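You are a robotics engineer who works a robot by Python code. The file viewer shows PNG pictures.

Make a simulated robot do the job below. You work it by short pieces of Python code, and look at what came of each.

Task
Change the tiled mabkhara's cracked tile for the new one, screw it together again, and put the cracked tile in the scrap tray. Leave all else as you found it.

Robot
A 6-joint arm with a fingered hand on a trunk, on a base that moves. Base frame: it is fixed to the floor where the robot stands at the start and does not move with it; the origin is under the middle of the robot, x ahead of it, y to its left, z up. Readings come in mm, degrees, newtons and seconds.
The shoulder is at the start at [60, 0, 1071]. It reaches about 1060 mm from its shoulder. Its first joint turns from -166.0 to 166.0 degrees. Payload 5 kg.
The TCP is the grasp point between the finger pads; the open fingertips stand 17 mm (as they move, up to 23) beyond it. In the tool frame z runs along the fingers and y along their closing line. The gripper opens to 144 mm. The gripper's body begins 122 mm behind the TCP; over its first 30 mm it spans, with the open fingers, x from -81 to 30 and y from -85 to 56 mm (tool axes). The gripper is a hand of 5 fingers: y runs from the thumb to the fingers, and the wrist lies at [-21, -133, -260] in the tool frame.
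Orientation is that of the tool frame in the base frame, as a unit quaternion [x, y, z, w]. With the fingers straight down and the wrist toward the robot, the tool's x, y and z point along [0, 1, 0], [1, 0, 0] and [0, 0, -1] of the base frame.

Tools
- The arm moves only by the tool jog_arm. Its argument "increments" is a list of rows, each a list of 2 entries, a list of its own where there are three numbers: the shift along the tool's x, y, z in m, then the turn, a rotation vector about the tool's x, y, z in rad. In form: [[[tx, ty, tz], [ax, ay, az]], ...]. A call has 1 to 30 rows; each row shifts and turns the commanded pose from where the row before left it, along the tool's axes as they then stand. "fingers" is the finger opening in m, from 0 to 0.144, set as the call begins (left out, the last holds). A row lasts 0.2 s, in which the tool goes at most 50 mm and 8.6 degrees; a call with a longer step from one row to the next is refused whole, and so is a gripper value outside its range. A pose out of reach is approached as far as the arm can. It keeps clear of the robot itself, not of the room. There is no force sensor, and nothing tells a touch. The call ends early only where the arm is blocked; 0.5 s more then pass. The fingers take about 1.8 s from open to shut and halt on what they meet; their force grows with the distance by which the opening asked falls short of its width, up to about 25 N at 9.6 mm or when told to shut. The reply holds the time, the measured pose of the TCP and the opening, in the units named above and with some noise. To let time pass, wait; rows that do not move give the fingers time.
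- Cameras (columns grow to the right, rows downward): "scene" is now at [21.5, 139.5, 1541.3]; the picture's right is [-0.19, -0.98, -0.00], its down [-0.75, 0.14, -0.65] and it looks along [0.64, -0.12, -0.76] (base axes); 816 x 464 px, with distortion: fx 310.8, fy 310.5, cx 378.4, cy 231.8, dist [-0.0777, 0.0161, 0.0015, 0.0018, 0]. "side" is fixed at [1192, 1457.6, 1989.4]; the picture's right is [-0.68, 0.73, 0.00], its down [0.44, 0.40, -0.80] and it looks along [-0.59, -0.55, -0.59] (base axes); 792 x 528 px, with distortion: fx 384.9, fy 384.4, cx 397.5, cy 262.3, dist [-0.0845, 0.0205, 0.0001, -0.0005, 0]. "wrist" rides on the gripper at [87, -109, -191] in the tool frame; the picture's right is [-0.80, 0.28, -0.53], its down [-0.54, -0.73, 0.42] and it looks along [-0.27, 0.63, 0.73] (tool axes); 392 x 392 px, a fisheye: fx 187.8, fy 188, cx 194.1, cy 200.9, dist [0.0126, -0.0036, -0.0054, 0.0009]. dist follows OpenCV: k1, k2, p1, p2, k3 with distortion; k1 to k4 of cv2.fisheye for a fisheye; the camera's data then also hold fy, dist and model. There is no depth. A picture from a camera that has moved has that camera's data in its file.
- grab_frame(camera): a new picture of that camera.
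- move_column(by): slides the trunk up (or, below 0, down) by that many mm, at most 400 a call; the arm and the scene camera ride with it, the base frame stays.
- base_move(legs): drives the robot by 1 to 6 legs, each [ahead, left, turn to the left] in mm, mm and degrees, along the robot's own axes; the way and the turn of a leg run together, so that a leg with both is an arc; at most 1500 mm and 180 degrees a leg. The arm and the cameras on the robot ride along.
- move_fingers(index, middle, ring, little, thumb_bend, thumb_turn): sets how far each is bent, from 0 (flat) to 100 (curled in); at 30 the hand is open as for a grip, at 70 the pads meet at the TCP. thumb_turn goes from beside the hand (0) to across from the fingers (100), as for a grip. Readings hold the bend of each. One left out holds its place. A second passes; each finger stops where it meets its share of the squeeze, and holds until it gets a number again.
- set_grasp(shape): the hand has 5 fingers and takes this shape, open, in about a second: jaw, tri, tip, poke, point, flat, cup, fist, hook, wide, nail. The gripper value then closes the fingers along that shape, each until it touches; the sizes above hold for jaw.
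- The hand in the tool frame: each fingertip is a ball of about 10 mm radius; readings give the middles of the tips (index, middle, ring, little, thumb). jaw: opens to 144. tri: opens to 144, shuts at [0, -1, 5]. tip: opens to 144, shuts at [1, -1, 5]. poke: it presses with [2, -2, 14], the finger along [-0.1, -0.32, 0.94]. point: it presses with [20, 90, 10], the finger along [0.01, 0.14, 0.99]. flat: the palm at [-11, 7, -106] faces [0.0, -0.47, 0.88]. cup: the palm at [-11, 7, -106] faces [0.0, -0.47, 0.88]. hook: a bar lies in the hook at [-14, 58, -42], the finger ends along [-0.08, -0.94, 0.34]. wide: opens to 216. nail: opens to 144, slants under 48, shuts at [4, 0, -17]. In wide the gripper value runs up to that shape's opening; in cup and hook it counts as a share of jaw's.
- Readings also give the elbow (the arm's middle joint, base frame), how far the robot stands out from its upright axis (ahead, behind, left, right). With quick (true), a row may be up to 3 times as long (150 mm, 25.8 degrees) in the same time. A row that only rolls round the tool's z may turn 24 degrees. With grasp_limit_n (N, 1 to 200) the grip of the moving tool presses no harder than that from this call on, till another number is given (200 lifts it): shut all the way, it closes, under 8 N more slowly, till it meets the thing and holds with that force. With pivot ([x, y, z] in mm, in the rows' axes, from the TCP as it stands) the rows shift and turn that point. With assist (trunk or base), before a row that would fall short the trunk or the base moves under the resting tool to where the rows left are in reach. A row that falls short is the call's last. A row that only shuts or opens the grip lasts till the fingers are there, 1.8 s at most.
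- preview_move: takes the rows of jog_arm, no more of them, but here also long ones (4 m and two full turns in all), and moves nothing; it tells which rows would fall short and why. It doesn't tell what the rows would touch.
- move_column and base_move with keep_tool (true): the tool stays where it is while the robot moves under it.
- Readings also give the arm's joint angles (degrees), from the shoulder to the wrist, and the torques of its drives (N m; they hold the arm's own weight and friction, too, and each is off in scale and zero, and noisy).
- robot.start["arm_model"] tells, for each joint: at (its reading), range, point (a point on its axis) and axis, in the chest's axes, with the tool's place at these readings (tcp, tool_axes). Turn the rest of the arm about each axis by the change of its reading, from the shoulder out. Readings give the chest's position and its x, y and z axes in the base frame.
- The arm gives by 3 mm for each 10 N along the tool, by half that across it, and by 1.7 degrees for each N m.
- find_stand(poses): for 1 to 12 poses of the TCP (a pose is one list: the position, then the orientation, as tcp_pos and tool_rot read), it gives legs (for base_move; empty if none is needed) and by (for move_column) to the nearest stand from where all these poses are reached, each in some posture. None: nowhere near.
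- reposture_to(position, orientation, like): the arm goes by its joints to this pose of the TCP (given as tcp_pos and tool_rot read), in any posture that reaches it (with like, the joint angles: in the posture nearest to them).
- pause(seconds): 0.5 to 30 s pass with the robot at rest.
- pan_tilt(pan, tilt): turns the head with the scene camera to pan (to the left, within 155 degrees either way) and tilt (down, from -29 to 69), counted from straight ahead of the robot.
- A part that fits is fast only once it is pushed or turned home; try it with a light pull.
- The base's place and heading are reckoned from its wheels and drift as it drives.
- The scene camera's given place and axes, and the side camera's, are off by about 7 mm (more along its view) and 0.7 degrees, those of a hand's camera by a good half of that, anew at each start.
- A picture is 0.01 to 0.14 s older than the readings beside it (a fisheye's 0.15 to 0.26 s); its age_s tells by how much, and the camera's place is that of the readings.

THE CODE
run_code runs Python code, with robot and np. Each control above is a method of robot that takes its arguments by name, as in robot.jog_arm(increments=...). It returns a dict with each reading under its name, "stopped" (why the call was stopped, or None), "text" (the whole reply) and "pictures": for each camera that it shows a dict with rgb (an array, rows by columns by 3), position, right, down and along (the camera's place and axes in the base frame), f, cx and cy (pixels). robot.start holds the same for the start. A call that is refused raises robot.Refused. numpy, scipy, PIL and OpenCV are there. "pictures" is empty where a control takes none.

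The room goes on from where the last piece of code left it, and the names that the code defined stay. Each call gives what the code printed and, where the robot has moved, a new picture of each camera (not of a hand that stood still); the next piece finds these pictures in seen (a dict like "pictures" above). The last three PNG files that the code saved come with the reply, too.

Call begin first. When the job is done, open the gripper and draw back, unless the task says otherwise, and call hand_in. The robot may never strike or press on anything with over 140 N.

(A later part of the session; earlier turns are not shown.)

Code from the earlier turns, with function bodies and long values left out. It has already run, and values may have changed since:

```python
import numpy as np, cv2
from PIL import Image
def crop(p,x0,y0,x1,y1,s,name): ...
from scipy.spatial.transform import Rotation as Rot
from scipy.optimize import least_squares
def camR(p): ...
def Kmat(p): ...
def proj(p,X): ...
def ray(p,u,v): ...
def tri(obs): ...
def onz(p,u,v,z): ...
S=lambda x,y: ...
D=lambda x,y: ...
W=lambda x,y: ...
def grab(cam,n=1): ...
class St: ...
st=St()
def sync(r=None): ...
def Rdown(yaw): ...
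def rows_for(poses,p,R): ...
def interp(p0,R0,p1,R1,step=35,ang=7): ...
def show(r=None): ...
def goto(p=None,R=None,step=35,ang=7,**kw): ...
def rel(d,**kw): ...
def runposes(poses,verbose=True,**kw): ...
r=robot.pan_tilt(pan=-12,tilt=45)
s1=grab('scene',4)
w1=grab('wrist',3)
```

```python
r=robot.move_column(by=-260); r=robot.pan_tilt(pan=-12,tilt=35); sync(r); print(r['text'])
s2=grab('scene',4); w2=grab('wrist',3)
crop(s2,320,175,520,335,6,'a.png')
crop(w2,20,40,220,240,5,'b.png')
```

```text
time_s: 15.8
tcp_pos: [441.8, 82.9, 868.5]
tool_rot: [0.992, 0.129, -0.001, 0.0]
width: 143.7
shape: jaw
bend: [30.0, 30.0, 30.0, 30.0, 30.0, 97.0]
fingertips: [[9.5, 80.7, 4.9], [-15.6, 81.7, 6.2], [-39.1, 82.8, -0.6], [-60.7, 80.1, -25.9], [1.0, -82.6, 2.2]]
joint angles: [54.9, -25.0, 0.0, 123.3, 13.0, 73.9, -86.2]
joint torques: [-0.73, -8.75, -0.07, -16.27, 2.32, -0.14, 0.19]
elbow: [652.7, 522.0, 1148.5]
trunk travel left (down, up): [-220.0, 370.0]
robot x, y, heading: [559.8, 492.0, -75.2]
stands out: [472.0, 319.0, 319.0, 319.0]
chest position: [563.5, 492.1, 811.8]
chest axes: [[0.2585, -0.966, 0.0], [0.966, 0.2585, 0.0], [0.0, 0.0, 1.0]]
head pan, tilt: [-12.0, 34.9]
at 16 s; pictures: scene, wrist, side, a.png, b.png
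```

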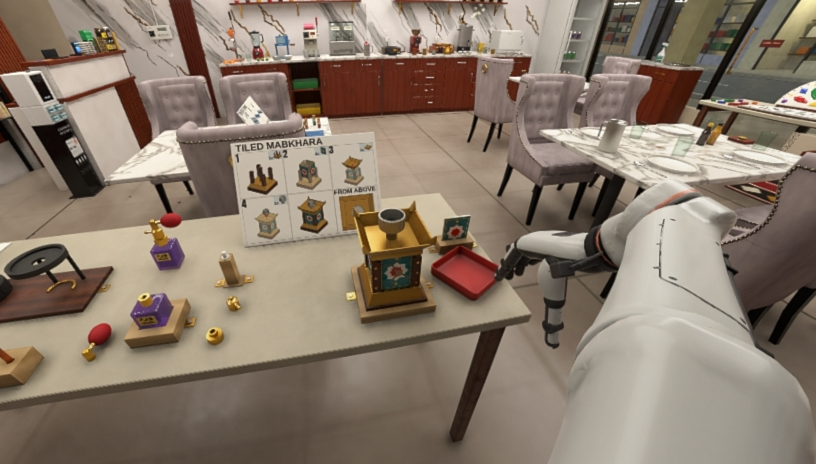

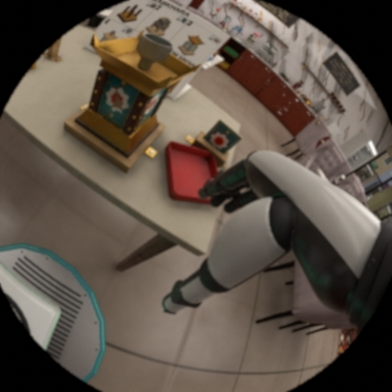

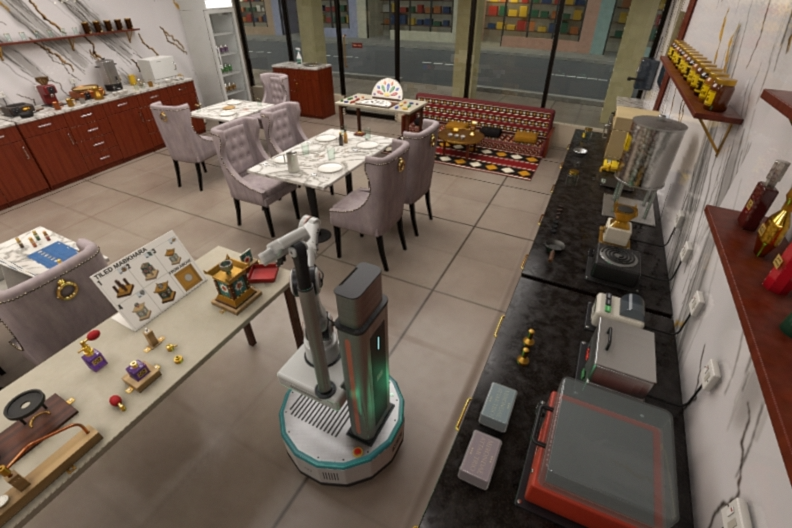

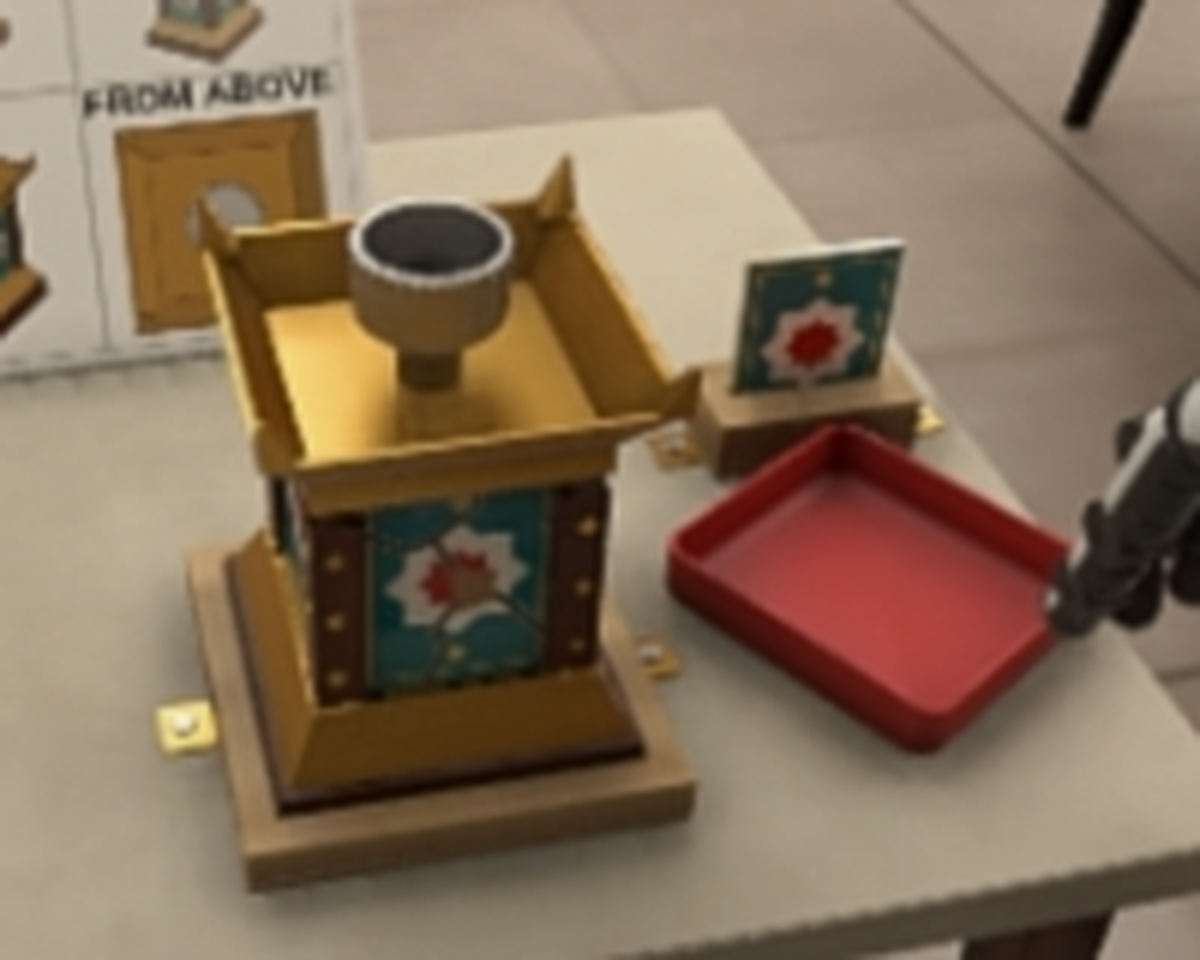

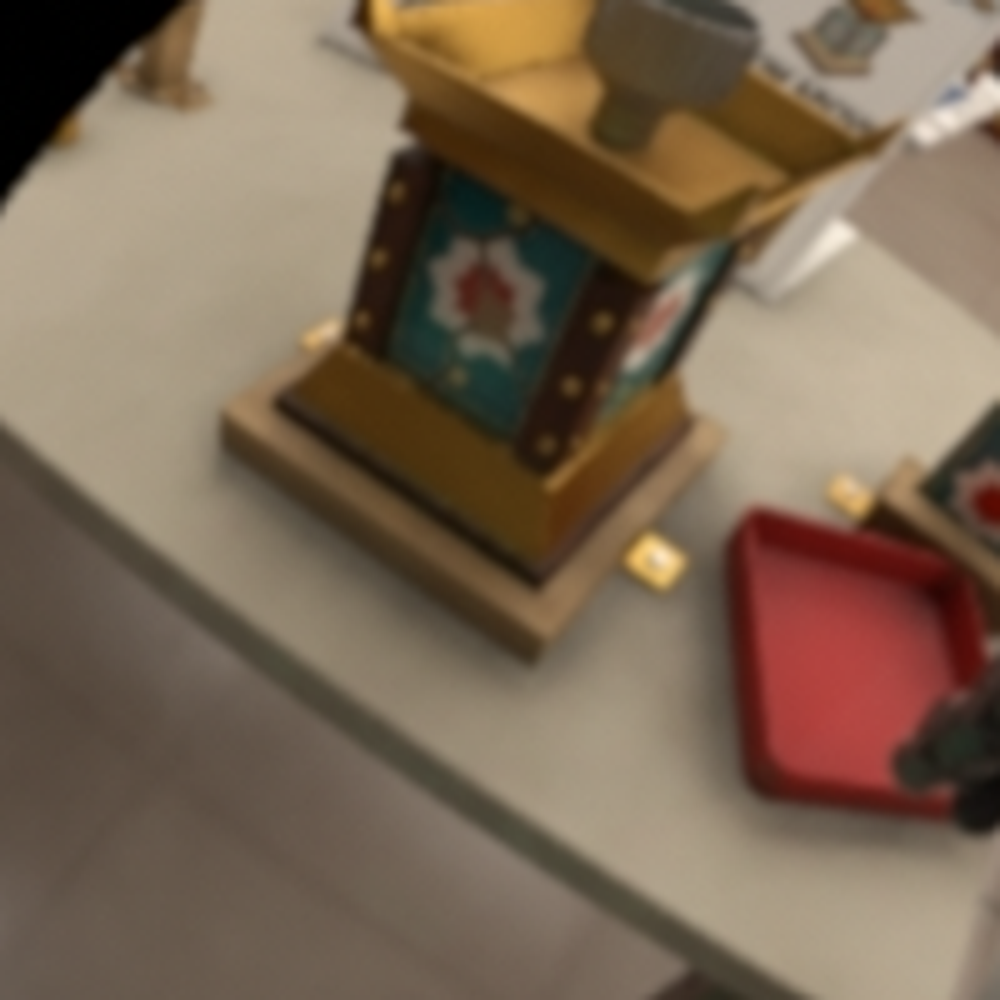

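```python
crop(s2,225,125,385,255,8,'a.png')
AM=robot.start['arm_model']
def chest(r=None):
    r=r or st.r; return np.array(r['chest position']),np.array(r['chest axes']).T
def fk(q,pts=False):
    Rm=np.eye(3);t=np.zeros(3);out=[]
    for i in range(7):
        a=np.array(AM['axis'][i]);c=np.array(AM['point'][i]);out.append(Rm@c+t)
        if i==2: continue
        Ri=Rot.from_rotvec(a/np.linalg.norm(a)*np.radians(q[i]-AM['at'][i])).as_matrix()
        t=t+Rm@(c-Ri@c);Rm=Rm@Ri
    p=Rm@np.array(AM['tcp'])+t;Rt=Rm@np.array(AM['tool_axes']).T
    return (p,Rt,out) if pts else (p,Rt)
def ik(p,R,q0,dz=0):
    c,C=chest();c=c+[0,0,dz];pl=C.T@(np.array(p)-c);Rl=C.T@R.as_matrix();idx=[0,1,3,4,5,6]
    def f(x):
        q=np.zeros(7);q[idx]=x;a,b=fk(q);return np.r_[a-pl,300*Rot.from_matrix(b@Rl.T).as_rotvec()]
    s=least_squares(f,np.array(q0)[idx],method='lm');q=np.zeros(7);q[idx]=s.x;return q,np.linalg.norm(s.fun)
c,C=chest();p,Rt=fk(st.r['joint angles']);print(C@p+c,st.p)
A=lambda x,y:(s2,320+x/6-.5,175+y/6-.5)
B=lambda x,y:(s1,340+x/7-.5,205+y/7-.5)
W=lambda x,y:(w2,20+x/5-.5,40+y/5-.5)
print('cup',tri([A(432,241),B(346,241),(w1,112,143)]))
print('jigL',tri([A(250,890),B(180,786),W(222,442)]))
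print('jigR',tri([A(692,817),B(584,712),W(535,662)]))
print('screwR',tri([A(650,654),B(554,541),W(655,558)]))
for dz in [0,130,260]:
  print('dz',dz)
  for sgn in [1,-1]:
    q=np.array(st.r['joint angles'])
    for k in range(0,10):
        yaw=-75+sgn*k*20
        q,e=ik([700,-50,960],Rdown(yaw),q,dz); print(yaw,q,round(e))
```

```text
[443.3  82.8 868.6] [441.8  82.9 868.5]
cup (array([703.5, -59.9, 959.2]), [array([0.4, 1.4]), array([ 0.4, -0.8]), array([-0.3, -0.8])])
jigL (array([764.4,  52.1, 751.2]), [array([ 0. , -0.8]), array([-0.1, -1. ]), array([-1.4,  1.7])])
jigR (array([597.8,   7.8, 749.8]), [array([ 0.1, -0.8]), array([-0.2, -1. ]), array([-1.6,  1.7])])
screwR (array([607.5, -75.7, 754.5]), [array([ 0.4, -0.6]), array([-0. , -0.8]), array([-1.4,  1. ])])
dz 0
-75 [  4.7 -13.    0.  100.8 -14.1  64.8 -23.4] 0
-55 [ 11.1  -9.6   0.   97.7   1.1  71.5 -56. ] 0
-35 [ 15.1  -3.6   0.   91.7   6.8  84.8 -84.4] 0
-15 [  16.7    3.8    0.    83.6    4.7  101.4 -109.2] 0
5 [  16.2   11.9    0.    73.8   -3.8  120.  -133.2] 0
25 [  14.1   20.     0.    63.   -19.8  142.2 -161. ] 0
45 [  11.    25.7    0.    55.2  -58.   180.  -209.6] 8
65 [   7.1   22.9    0.    60.5  -66.4  180.  -228.3] 43
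85 [   2.9   20.8    0.    64.3  -77.4  180.  -248. ] 66
105 [    -1.4     19.4      0.      66.6 -17729.7  17820.  -17908.6] 73
-75 [  4.7 -13.    0.  100.8 -14.1  64.8 -23.4] 0
-95 [ -2.6 -13.    0.  100.8 -34.5  68.5   8. ] 0
-115 [ -9.   -9.6   0.   97.7 -52.3  80.9  31. ] 0
-135 [-13.   -3.7   0.   91.8 -65.4  97.7  45.4] 0
-155 [-14.6   3.8   0.   83.6 -75.9 116.5  53.1] 0
-175 [-14.1  11.8   0.   73.8 -87.6 137.8  54.7] 0
-195 [ -12.1   19.9    0.    63.1 -116.9  175.9   35.9] 0
-215 [  -9.    19.1    0.    65.9 -112.7  180.    50.7] 37
-235 [   -5.4    18.9     0.     67.2  1338.1 -1260.   1510.7] 63
-255 [   -1.4    19.4     0.     66.6  1350.3 -1260.   1531.4] 73
dz 130
-75 [  4.7 -12.4   0.  118.5  -6.4  43.2 -18.8] 0
-55 [ 11.1  -9.    0.  115.2  13.   51.4 -59. ] 0
-35 [ 15.1  -3.    0.  109.2  18.4  66.1 -89.1] 0
-15 [  16.7    4.2    0.   101.3   14.9   82.6 -112.7] 0
5 [  16.1   11.7    0.    92.2    6.6   99.3 -133.8] 0
25 [  14.1   18.7    0.    83.    -5.3  116.1 -155. ] 0
45 [  11.    24.8    0.    74.3  -21.1  133.2 -178.6] 0
65 [   7.3   29.5    0.    67.5  -41.9  151.1 -206.8] 0
85 [   3.1   32.     0.    63.6  -72.1  173.7 -244.3] 0
105 [  -1.1   30.9    0.    65.4  -89.2  180.  -268.7] 5
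-75 [  4.7 -12.4   0.  118.5  -6.4  43.2 -18.8] 0
-95 [ -2.6 -12.5   0.  118.5 -33.1  47.7  21.7] 0
-115 [ -9.   -9.    0.  115.3 -51.3  61.9  48.5] 0
-135 [-13.   -3.1   0.  109.3 -61.1  79.1  64.1] 0
-155 [-14.6   4.1   0.  101.4 -66.7  96.4  73.8] 0
-175 [-14.1  11.6   0.   92.3 -70.6 113.3  80.2] 0
-195 [-12.1  18.6   0.   83.  -74.5 130.2  84.5] 0
-215 [ -9.   24.8   0.   74.4 -79.3 147.5  86.8] 0
-235 [ -5.2  29.4   0.   67.6 -87.4 167.2  85.8] 0
-255 [ -1.1  30.9   0.   65.4 -89.2 180.   91.3] 5
dz 260
-75 [  4.7  -4.5   0.  130.2   4.3  20.4 -18. ] 0
-55 [ 11.1  -1.2   0.  126.7  33.3  32.4 -72. ] 0
-35 [  15.1    4.4    0.   120.4   34.1   49.4 -100.2] 0
-15 [  16.7   11.     0.   112.2   26.6   66.2 -120.2] 0
5 [  16.1   17.8    0.   103.1   16.3   82.  -137.6] 0
25 [  14.1   24.1    0.    94.1    4.4   96.9 -154.8] 0
45 [  11.    29.4    0.    86.    -8.8  110.6 -172.9] 0
65 [   7.3   33.4    0.    79.8  -23.   122.3 -192.1] 0
85 [   3.1   35.6    0.    76.4  -36.9  130.4 -211.2] 0
105 [  -1.1   35.5    0.    76.4  -48.2  132.8 -227.8] 0
-75 [  4.7  -4.5   0.  130.2   4.3  20.4 -18. ] 0
-95 [ -2.6  -4.6   0.  130.2 -42.3  27.2  44.6] 0
-115 [ -9.   -1.3   0.  126.8 -58.7  44.4  71.2] 0
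-135 [-13.    4.3   0.  120.4 -62.8  62.2  84.1] 0
-155 [-14.6  10.9   0.  112.2 -63.1  78.7  92.3] 0
-175 [-14.1  17.7   0.  103.2 -62.2  93.9  98.7] 0
-195 [-12.1  24.    0.   94.2 -61.  107.8 104.7] 0
-215 [ -9.   29.4   0.   86.1 -59.  119.8 111.2] 0
-235 [ -5.3  33.4   0.   79.8 -55.3 128.8 119.8] 0
-255 [ -1.1  35.5   0.   76.4 -48.2 132.8 132.2] 0
at 16 s; pictures: a.png
```

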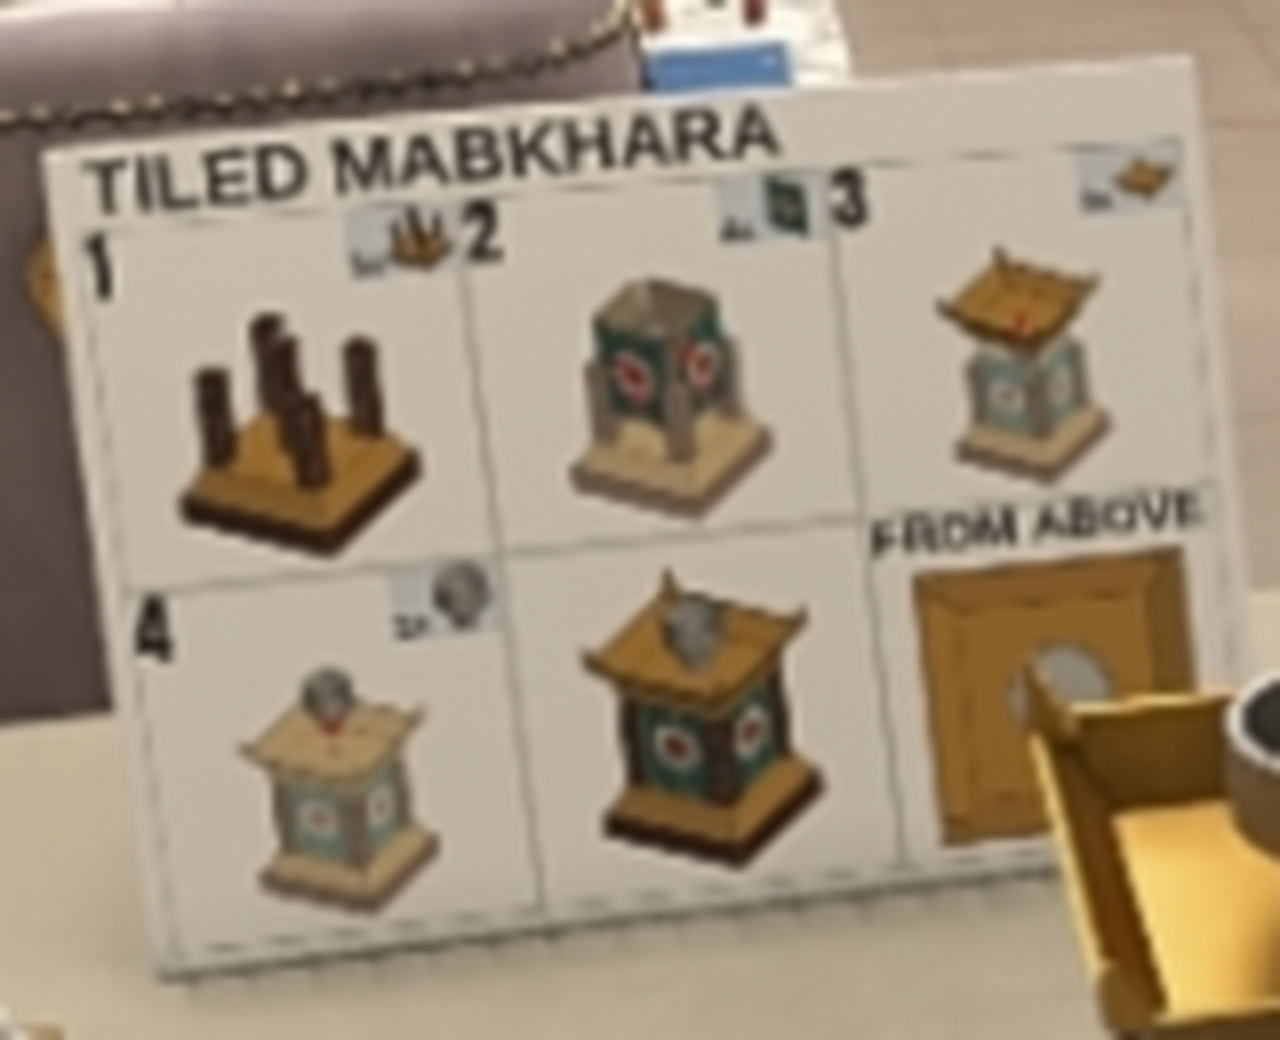

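```python
views={}
def snap(name,n=3,cams=('wrist',)):
    robot.pause(seconds=0.5)
    for c in cams: views[(name,c)]=grab(c,n)
    return views[(name,cams[0])]
def sheet(items,name,cols=3,s=1.0):
    ims=[cv2.resize(i,None,fx=s,fy=s,interpolation=cv2.INTER_CUBIC) for i in items]
    h=max(i.shape[0] for i in ims);w=max(i.shape[1] for i in ims);rows=-(-len(ims)//cols)
    out=np.zeros((rows*h,cols*w,3),np.uint8)
    for k,i in enumerate(ims): out[k//cols*h:k//cols*h+i.shape[0],k%cols*w:k%cols*w+i.shape[1]]=i
    Image.fromarray(out).save(name)
goto([480,40,1060],Rdown(-75))
goto([703,-60,1060],Rdown(-75))
names=[]
for yaw in [-75,-40,-5,-110,-145,-175]:
    goto([703,-60,1030],Rdown(yaw))
    if st.bad: break
    snap('c%d'%yaw); names.append('c%d'%yaw)
goto([703,-60,1030],Rdown(-75))
sheet([views[(n,'wrist')]['rgb'] for n in names],'a.png',3,1.4)
```

```text
t 17.6 tcp [480.5, 39.7, 1059.6] err [ 0.5 -0.3 -0.4] [-0.   0.1 -0.2] w 144.0 q [44.5, -17.6, 0.0, 90.5, -3.7, 95.8, -71.8] stop None
t 20.1 tcp [703.4, -58.4, 1060.7] err [0.4 1.6 0.7] [-0.   0.1 -0.1] w 144.0 q [4.5, -7.6, 0.0, 81.3, -20.7, 82.2, -28.1] stop None
t 20.8 tcp [703.9, -58.1, 1028.6] err [ 0.9  1.9 -1.4] [-0.   0.1 -0.1] w 144.0 q [4.5, -9.4, 0.0, 87.6, -18.6, 76.7, -26.4] stop None
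t 22.9 tcp [702.2, -59.9, 1030.5] err [-0.8  0.1  0.5] [-0.3  0.   0.3] w 144.0 q [14.0, -1.5, 0.0, 79.4, 0.4, 92.2, -76.9] stop None
t 25.3 tcp [702.7, -59.2, 1029.9] err [-0.3  0.8 -0.1] [-0.2 -0.3  0.2] w 144.0 q [16.4, 12.4, 0.0, 63.1, -5.0, 123.4, -121.4] stop None
t 29.6 tcp [701.8, -59.2, 1030.0] err [-1.2  0.8  0. ] [-0.  -0.1  0.1] w 144.0 q [-7.4, -7.1, 0.0, 85.2, -50.6, 88.3, 17.3] stop None
t 32.3 tcp [701.8, -59.3, 1030.0] err [-1.2  0.7  0. ] [ 0.2 -0.4  0.3] w 144.0 q [-13.6, 3.8, 0.0, 73.5, -76.6, 118.5, 37.1] stop None
t 34.3 tcp [702.4, -58.6, 1030.4] err [-0.6  1.4  0.4] [-0.2 -0.1  0. ] w 144.0 q [-13.9, 17.0, 0.0, 56.7, -108.7, 159.9, 28.8] stop None
t 38.3 tcp [702.2, -58.1, 1030.0] err [-0.8  1.9  0. ] [-0.2 -0.4  0.5] w 144.0 q [5.0, -9.4, 0.0, 87.6, -17.6, 76.4, -27.2] stop None
at 38 s; pictures: scene, wrist, side, a.png
```

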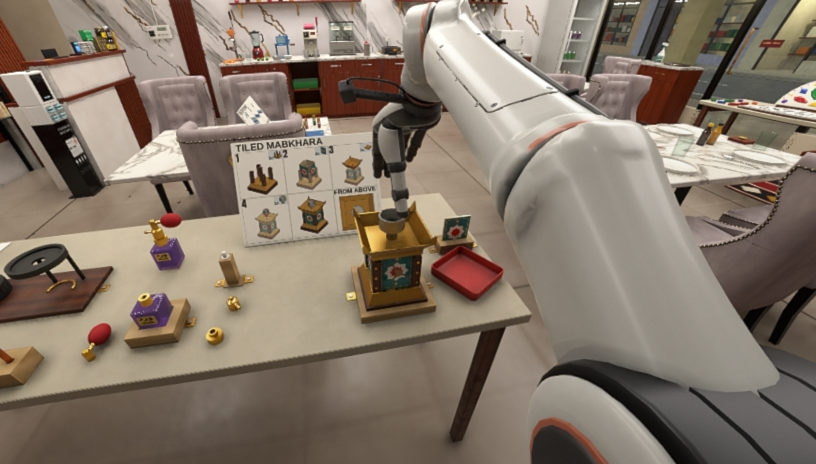

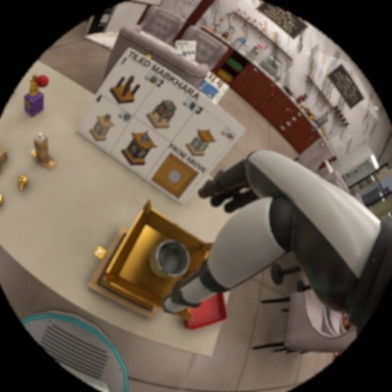

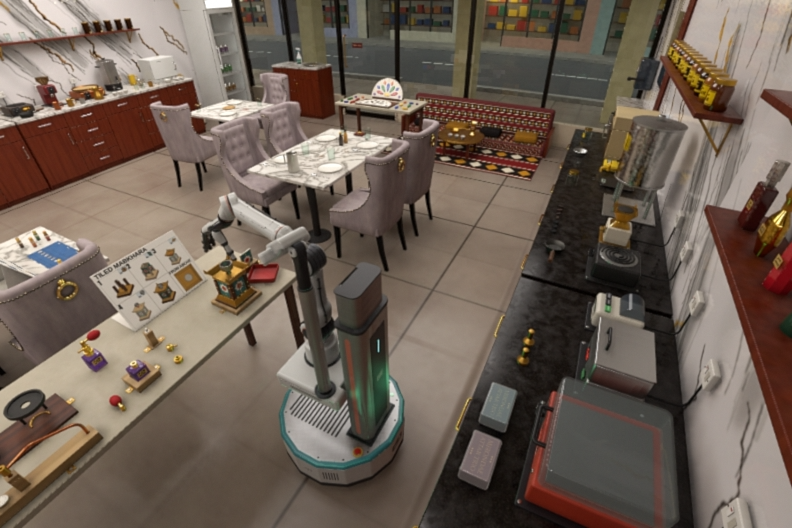

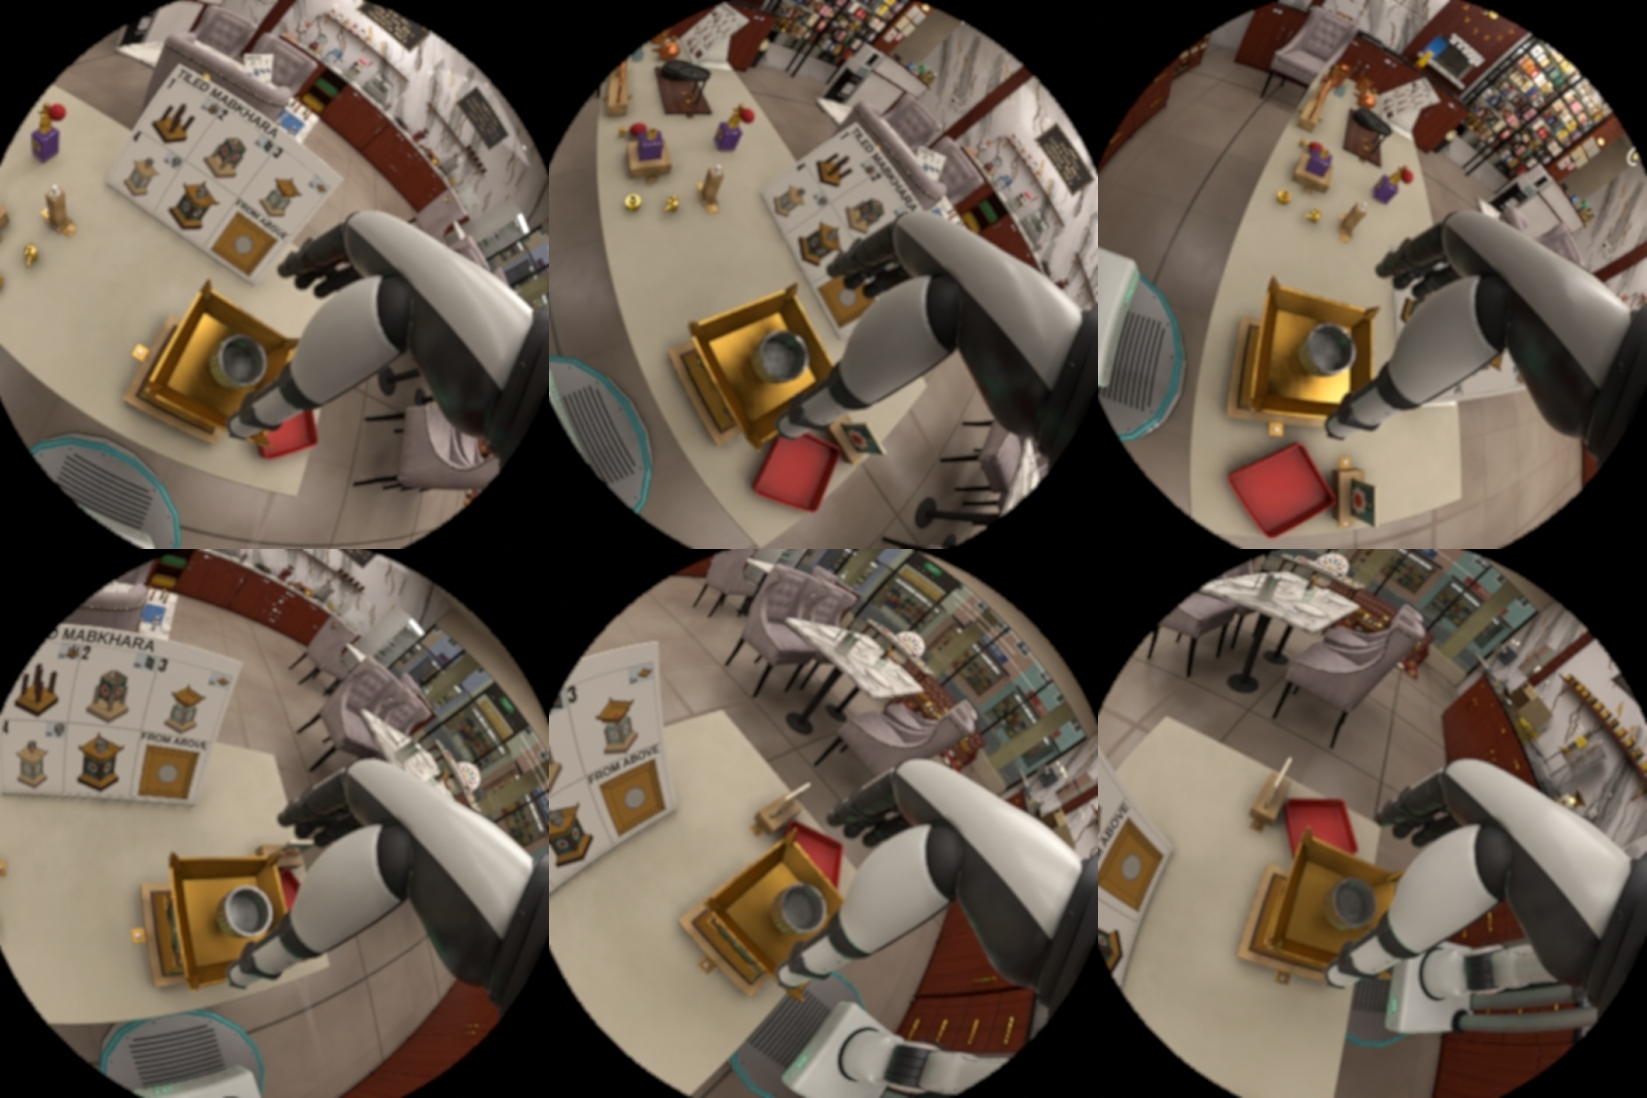

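```python
st.O=np.array([703.,-60,0]); st.yaw=-75.
def uv(u,v,z):
    a=np.radians(st.yaw); return st.O+np.array([u*np.cos(a)-v*np.sin(a),u*np.sin(a)+v*np.cos(a),z])
def touv(p):
    a=np.radians(st.yaw); d=np.array(p,float)-st.O; return np.stack([d[...,0]*np.cos(a)+d[...,1]*np.sin(a),-d[...,0]*np.sin(a)+d[...,1]*np.cos(a),d[...,2]],-1)
def G(u,v,z,dy=0,**kw): return goto(uv(u,v,z),Rdown(st.yaw+dy),**kw)
print('tile',touv([565,-235,860]))
plan=[('h1',(0,0,1130,0)),('t1',(100,-200,1000,0)),('t2',(100,-200,930,0)),('t3',(60,-230,930,40)),('t4',(100,-230,930,-45)),(None,(0,-230,1010,0)),('f1',(-100,-180,1010,20)),('f2',(-110,-200,880,30)),(None,(-100,-180,1030,0)),(None,(-60,100,1030,0)),('l1',(-20,190,1000,-30)),('l2',(60,190,900,-60)),('l3',(130,130,1010,-80)),(None,(0,0,1040,0))]
n2=[]
for n,a in plan:
    G(*a)
    if st.bad: break
    if n: snap(n); n2.append(n)
names+=n2
sheet([views[(n,'wrist')]['rgb'] for n in n2],'a.png',4,1.2)
```

```text
tile [ 133.3 -178.6  860. ]
t 39.4 tcp [701.3, -61.1, 1130.0] err [-1.7 -1.1  0. ] [-0.2 -0.3  0.1] w 144.0 q [5.0, -1.8, 0.0, 64.4, -25.7, 96.1, -33.6] stop None
t 42.5 tcp [535.1, -207.7, 998.8] err [-0.6  0.7 -1.2] [ 0.2 -0.3  0.4] w 144.0 q [25.9, 15.6, 0.0, 63.4, -6.0, 80.4, -50.7] stop None
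t 43.8 tcp [535.4, -207.0, 928.9] err [-0.3  1.4 -1.1] [ 0.2 -0.4  0.3] w 144.0 q [25.9, 13.0, 0.0, 76.7, 0.1, 67.8, -50.1] stop None
t 45.9 tcp [496.7, -177.3, 930.1] err [0.3 0.2 0.1] [-0.1 -0.5  0.3] w 144.0 q [35.4, 24.5, 0.0, 60.8, 4.1, 102.7, -107.7] stop None
t 49.5 tcp [507.7, -215.8, 929.8] err [ 1.   0.3 -0.2] [ 0.1 -0.   0.2] w 144.0 q [17.5, 12.2, 0.0, 77.7, -37.6, 68.0, 14.1] stop None
t 51.9 tcp [479.6, -118.7, 1009.2] err [-1.2  0.8 -0.8] [ 0.1 -0.5  0.4] w 144.0 q [34.8, 3.2, 0.0, 77.3, -1.5, 82.3, -61.0] stop None
t 53.8 tcp [502.7, -9.2, 1008.5] err [-0.6  0.8 -1.5] [ 0.  -0.5 -0.1] w 144.1 q [41.4, -8.5, 0.0, 89.9, 3.4, 96.7, -90.8] stop None
t 55.6 tcp [480.8, -4.6, 879.0] err [-0.5  0.9 -1. ] [ 0.3 -0.4  0. ] w 144.1 q [45.2, -5.6, 0.0, 105.2, 12.0, 87.8, -109.5] stop None
t 57.5 tcp [502.2, -8.7, 1029.6] err [-1.1  1.3 -0.4] [-0.2 -0.5 -0.2] w 144.1 q [37.6, -14.1, 0.0, 92.1, -2.0, 86.0, -63.5] stop None
t 60.5 tcp [782.2, 25.9, 1030.5] err [-1.9  2.1  0.5] [ 0.  -0.1  0.2] w 144.1 q [-12.4, -17.7, 0.0, 94.9, -30.1, 78.7, -9.2] stop None
t 62.1 tcp [880.2, 10.7, 1000.0] err [-1.1  2.2  0. ] [0.  0.1 0.2] w 144.1 q [-32.5, -2.0, 0.0, 84.5, -61.8, 96.0, 34.0] stop None
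t 64.8 tcp [902.6, -66.8, 900.8] err [0.5 2.  0.8] [ 0.3 -0.1  0.4] w 144.1 q [-30.6, 18.2, 0.0, 73.5, -71.1, 107.6, 57.0] stop None
STOPPED time_s: 67.1
tcp_pos: [867.6, -137.7, 992.8]
tool_rot: [0.859, -0.511, 0.004, -0.001]
width: 144.1
shape: jaw
bend: [30.0, 30.0, 30.0, 30.0, 30.0, 97.0]
fingertips: [[9.5, 80.7, 4.9], [-15.6, 81.7, 6.2], [-39.1, 82.8, -0.6], [-60.6, 79.8, -26.2], [1.0, -82.6, 2.2]]
joint angles: [-23.9, 46.1, 0.0, 15.9, -115.3, 163.2, 6.7]
joint torques: [-0.52, -33.17, -0.38, -11.88, -2.07, -2.16, 0.09]
elbow: [756.7, 214.6, 1027.1]
out of reach, approached as far as the arm can: row 5 (row 5: joint 5 at its end (1 is at the shoulder); short by 24.0 mm and 3.0 degrees)
joints allow a turn about the tool's z of: [0.0, 0.0]
trunk travel left (down, up): [-220.0, 370.0]
robot x, y, heading: [559.8, 492.0, -75.2]
stands out: [759.0, 319.0, 319.0, 319.0]
chest position: [565.4, 491.5, 809.5]
chest axes: [[0.2585, -0.966, -0.0014], [0.966, 0.2585, -0.0011], [0.0014, -0.0011, 1.0]]
head pan, tilt: [-12.0, 34.9]
t 67.1 tcp [867.6, -137.7, 992.8] err [  5.4  14.2 -17.2] [-0.1 -0.4  3.5] w 144.1 q [-23.9, 46.1, 0.0, 15.9, -115.3, 163.2, 6.7] stop None
at 67 s; pictures: scene, wrist, side, a.png
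```

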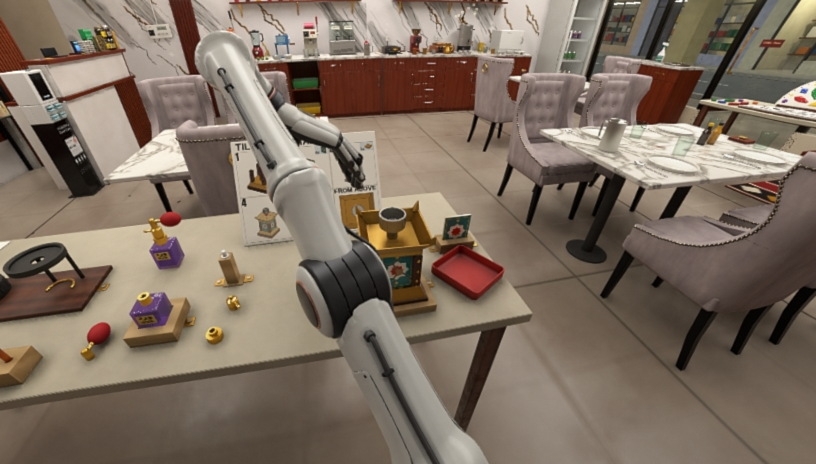

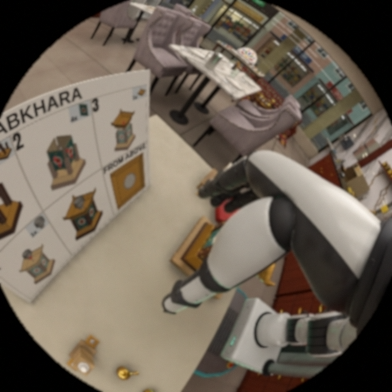

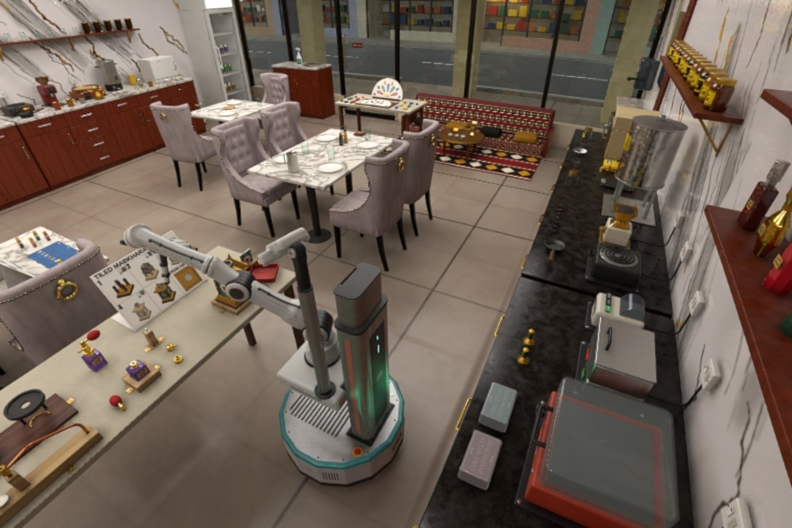

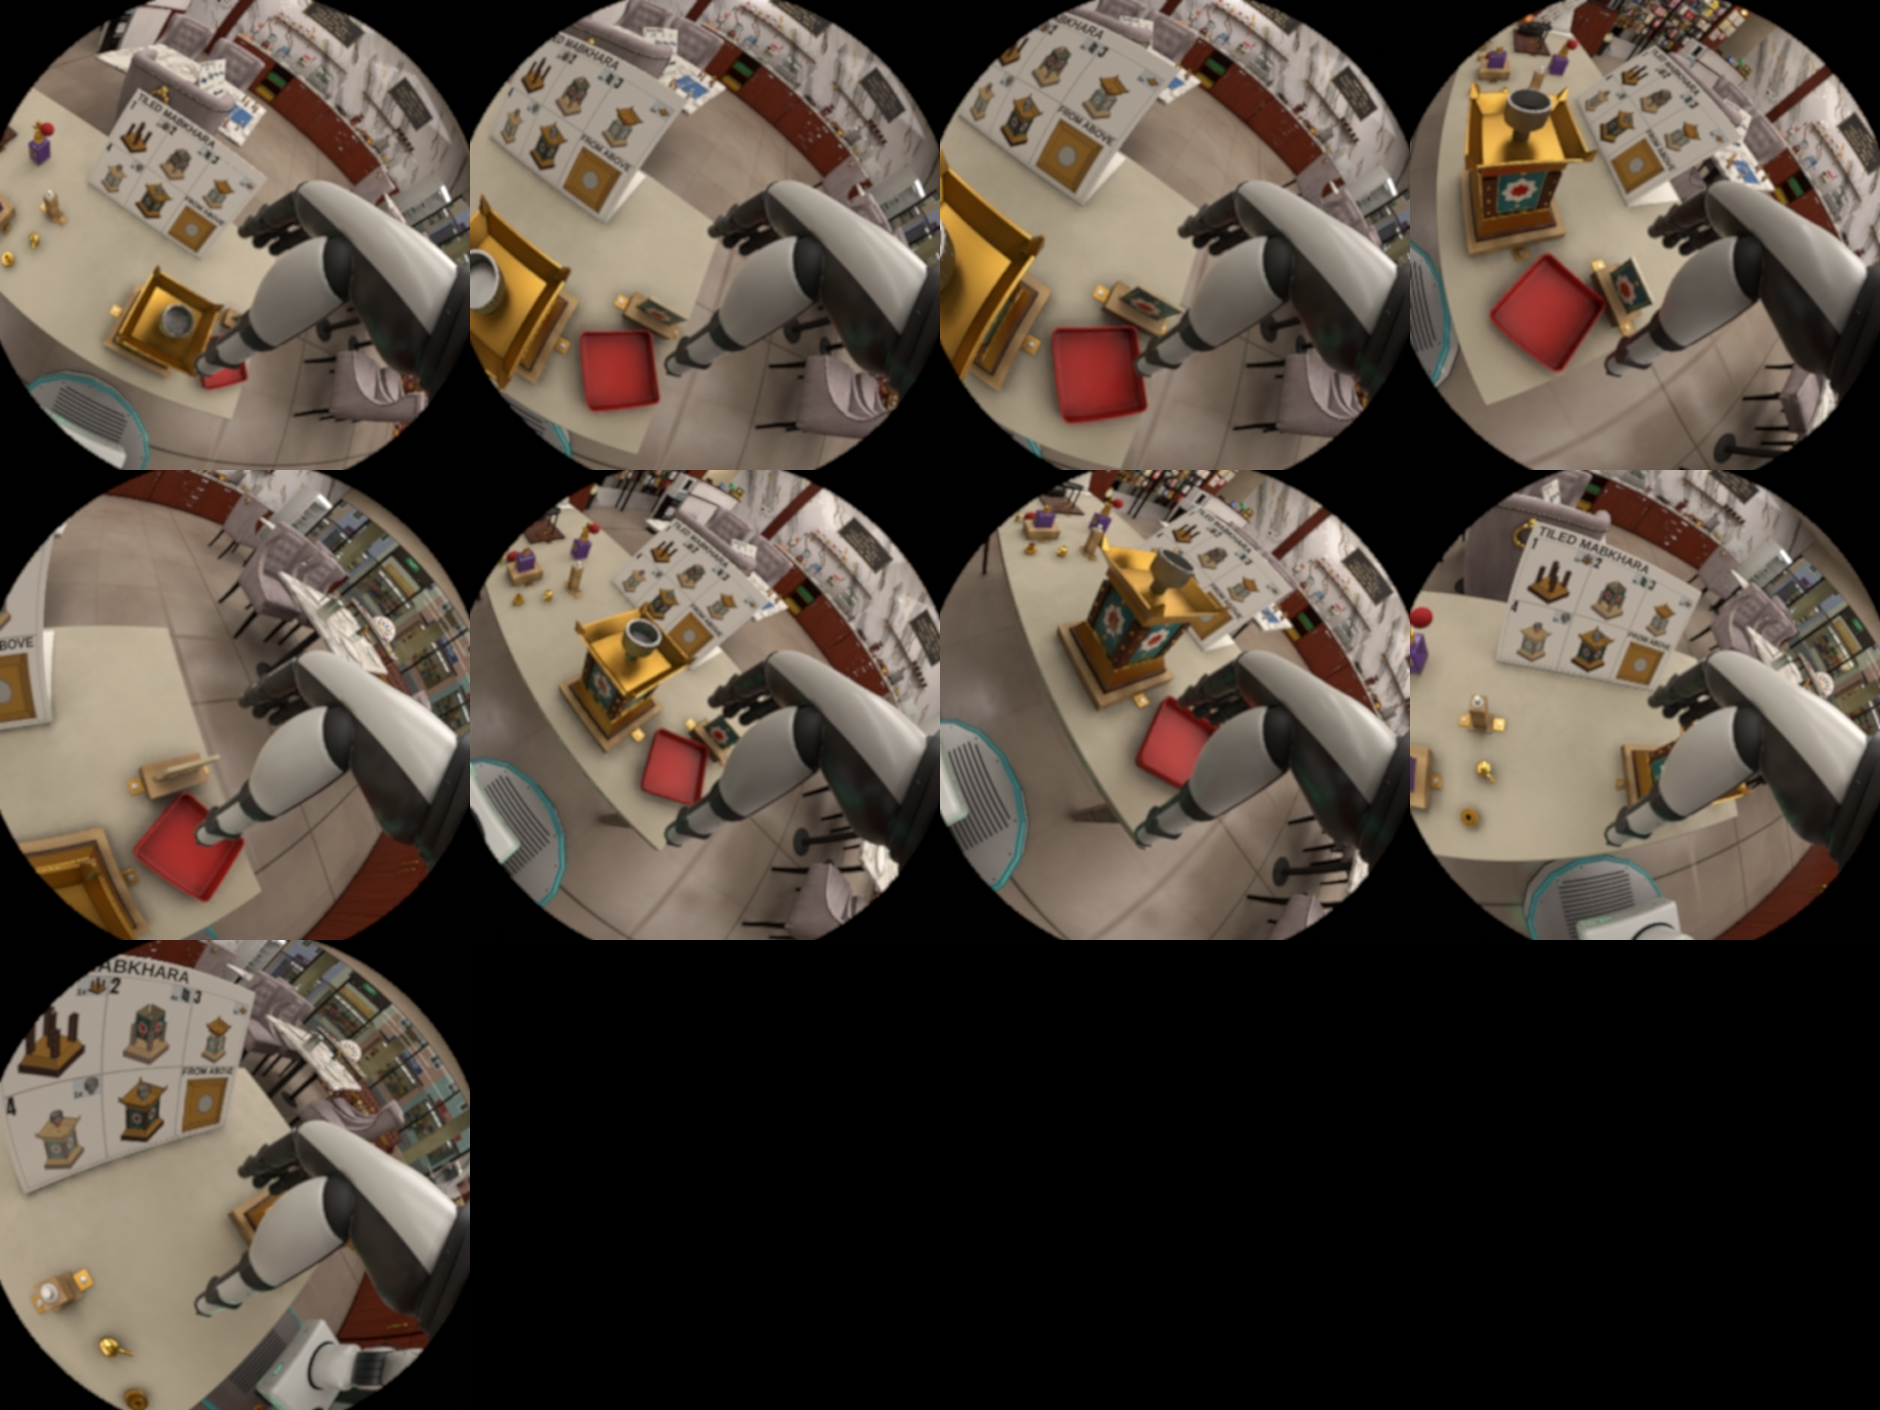

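```python
G(70,180,980,-55); G(0,150,1040,-20); G(0,0,1040,0)
snap('s',3,('wrist','scene'))
# board plane
bp=[tri([(s2,225+x/8-.5,125+y/8-.5),(s1,240+a/7-.5,135+b/7-.5)]+e) for x,y,a,b,e in [(42,152,52,160,[(views[('c-75','wrist')],177/1.4,65/1.4)]),(1192,55,945,57,[(views[('c-75','wrist')],343/1.4,180/1.4)]),(160,978,178,780,[(views[('c-75','wrist')],107/1.4,182/1.4)])]]
for b in bp: print(b, touv(b[0]))
```

```text
t 68.4 tcp [896.4, -79.7, 979.1] err [ 1.4  1.3 -0.9] [0.1 0.2 0.1] w 144.1 q [-29.2, 19.8, 0.0, 60.1, -75.7, 116.1, 40.3] stop None
t 70.8 tcp [847.2, -18.5, 1039.5] err [-0.7  2.7 -0.5] [ 0.1  0.1 -0.2] w 144.1 q [-24.1, -2.7, 0.0, 79.1, -52.8, 91.7, 16.7] stop None
t 72.9 tcp [704.3, -58.7, 1039.4] err [ 1.3  1.3 -0.6] [ 0.1  0.2 -0.1] w 144.1 q [4.1, -8.5, 0.0, 85.1, -19.9, 78.8, -26.6] stop None
(array([1183.8, -358.1, 1011.3]), [array([ 0.5, -0.2]), array([-0.3, -0.7]), array([-0.9,  0.6])]) [ 412.4  387.2 1011.3]
(array([ 762.2, -427.9, 1029.4]), [array([ 1.3, -1. ]), array([0.7, 0.4]), array([-2. , -1.2])]) [ 370.6  -38.  1029.4]
(array([1148. , -217.6,  735.5]), [array([0.1, 0.6]), array([-0.1, -1.1]), array([-0.4,  0.5])]) [267.4 389.1 735.5]
at 73 s; pictures: scene, wrist, side
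```

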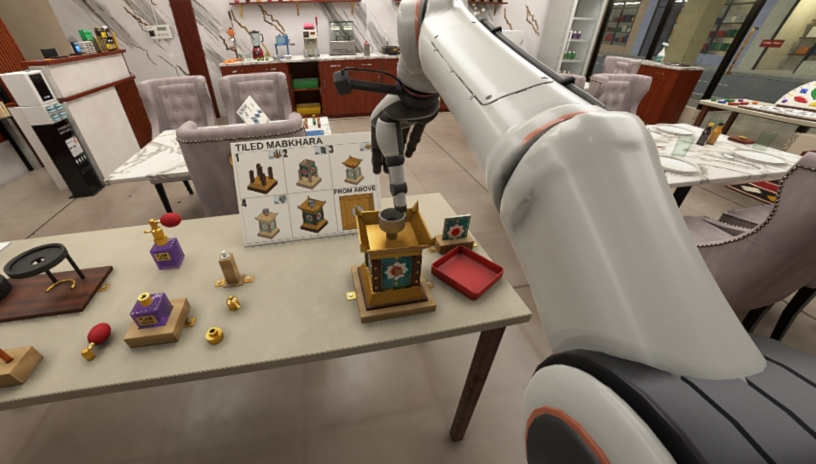

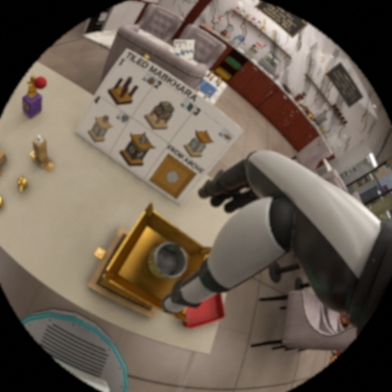

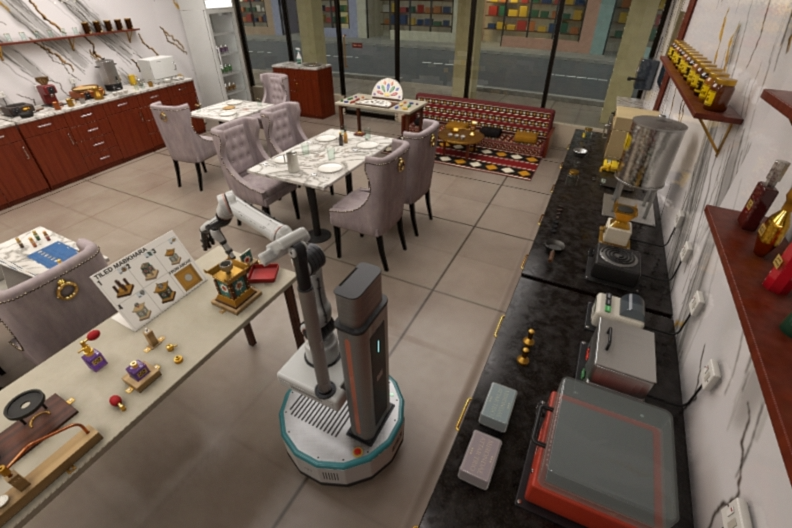

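```python
views[('s2','scene')]=s2; views[('s1','scene')]=s1; views[('w1','wrist')]=w1; views[('w2','wrist')]=w2
def rectify(p,o,ex,ey,w,h,res):
    xs,ys=np.meshgrid(np.arange(int(w/res))*res,np.arange(int(h/res))*res)
    X=o+xs[...,None]*ex+ys[...,None]*ey
    q=proj(p,X.reshape(-1,3)).reshape(xs.shape+(2,)).astype(np.float32)
    return cv2.remap(p['rgb'],q[...,0],q[...,1],cv2.INTER_CUBIC),q
bo=uv(385,385,1020); bx=uv(0,-1,0)-uv(0,0,0); by=uv(250,385,750)-bo; by/=np.linalg.norm(by)
keys=[k for k in views]
rect={k:rectify(views[k],bo-20*bx-20*by,bx,by,460,340,1.0) for k in keys}
print(keys)
sheet([rect[k][0] for k in keys],'a.png',5,0.8)
```

```text
[('c-75', 'wrist'), ('c-40', 'wrist'), ('c-5', 'wrist'), ('c-110', 'wrist'), ('c-145', 'wrist'), ('c-175', 'wrist'), ('h1', 'wrist'), ('t1', 'wrist'), ('t2', 'wrist'), ('t3', 'wrist'), ('t4', 'wrist'), ('f1', 'wrist'), ('f2', 'wrist'), ('l1', 'wrist'), ('l2', 'wrist'), ('s', 'wrist'), ('s', 'scene'), ('s2', 'scene'), ('s1', 'scene'), ('w1', 'wrist'), ('w2', 'wrist')]
at 73 s; pictures: a.png
```

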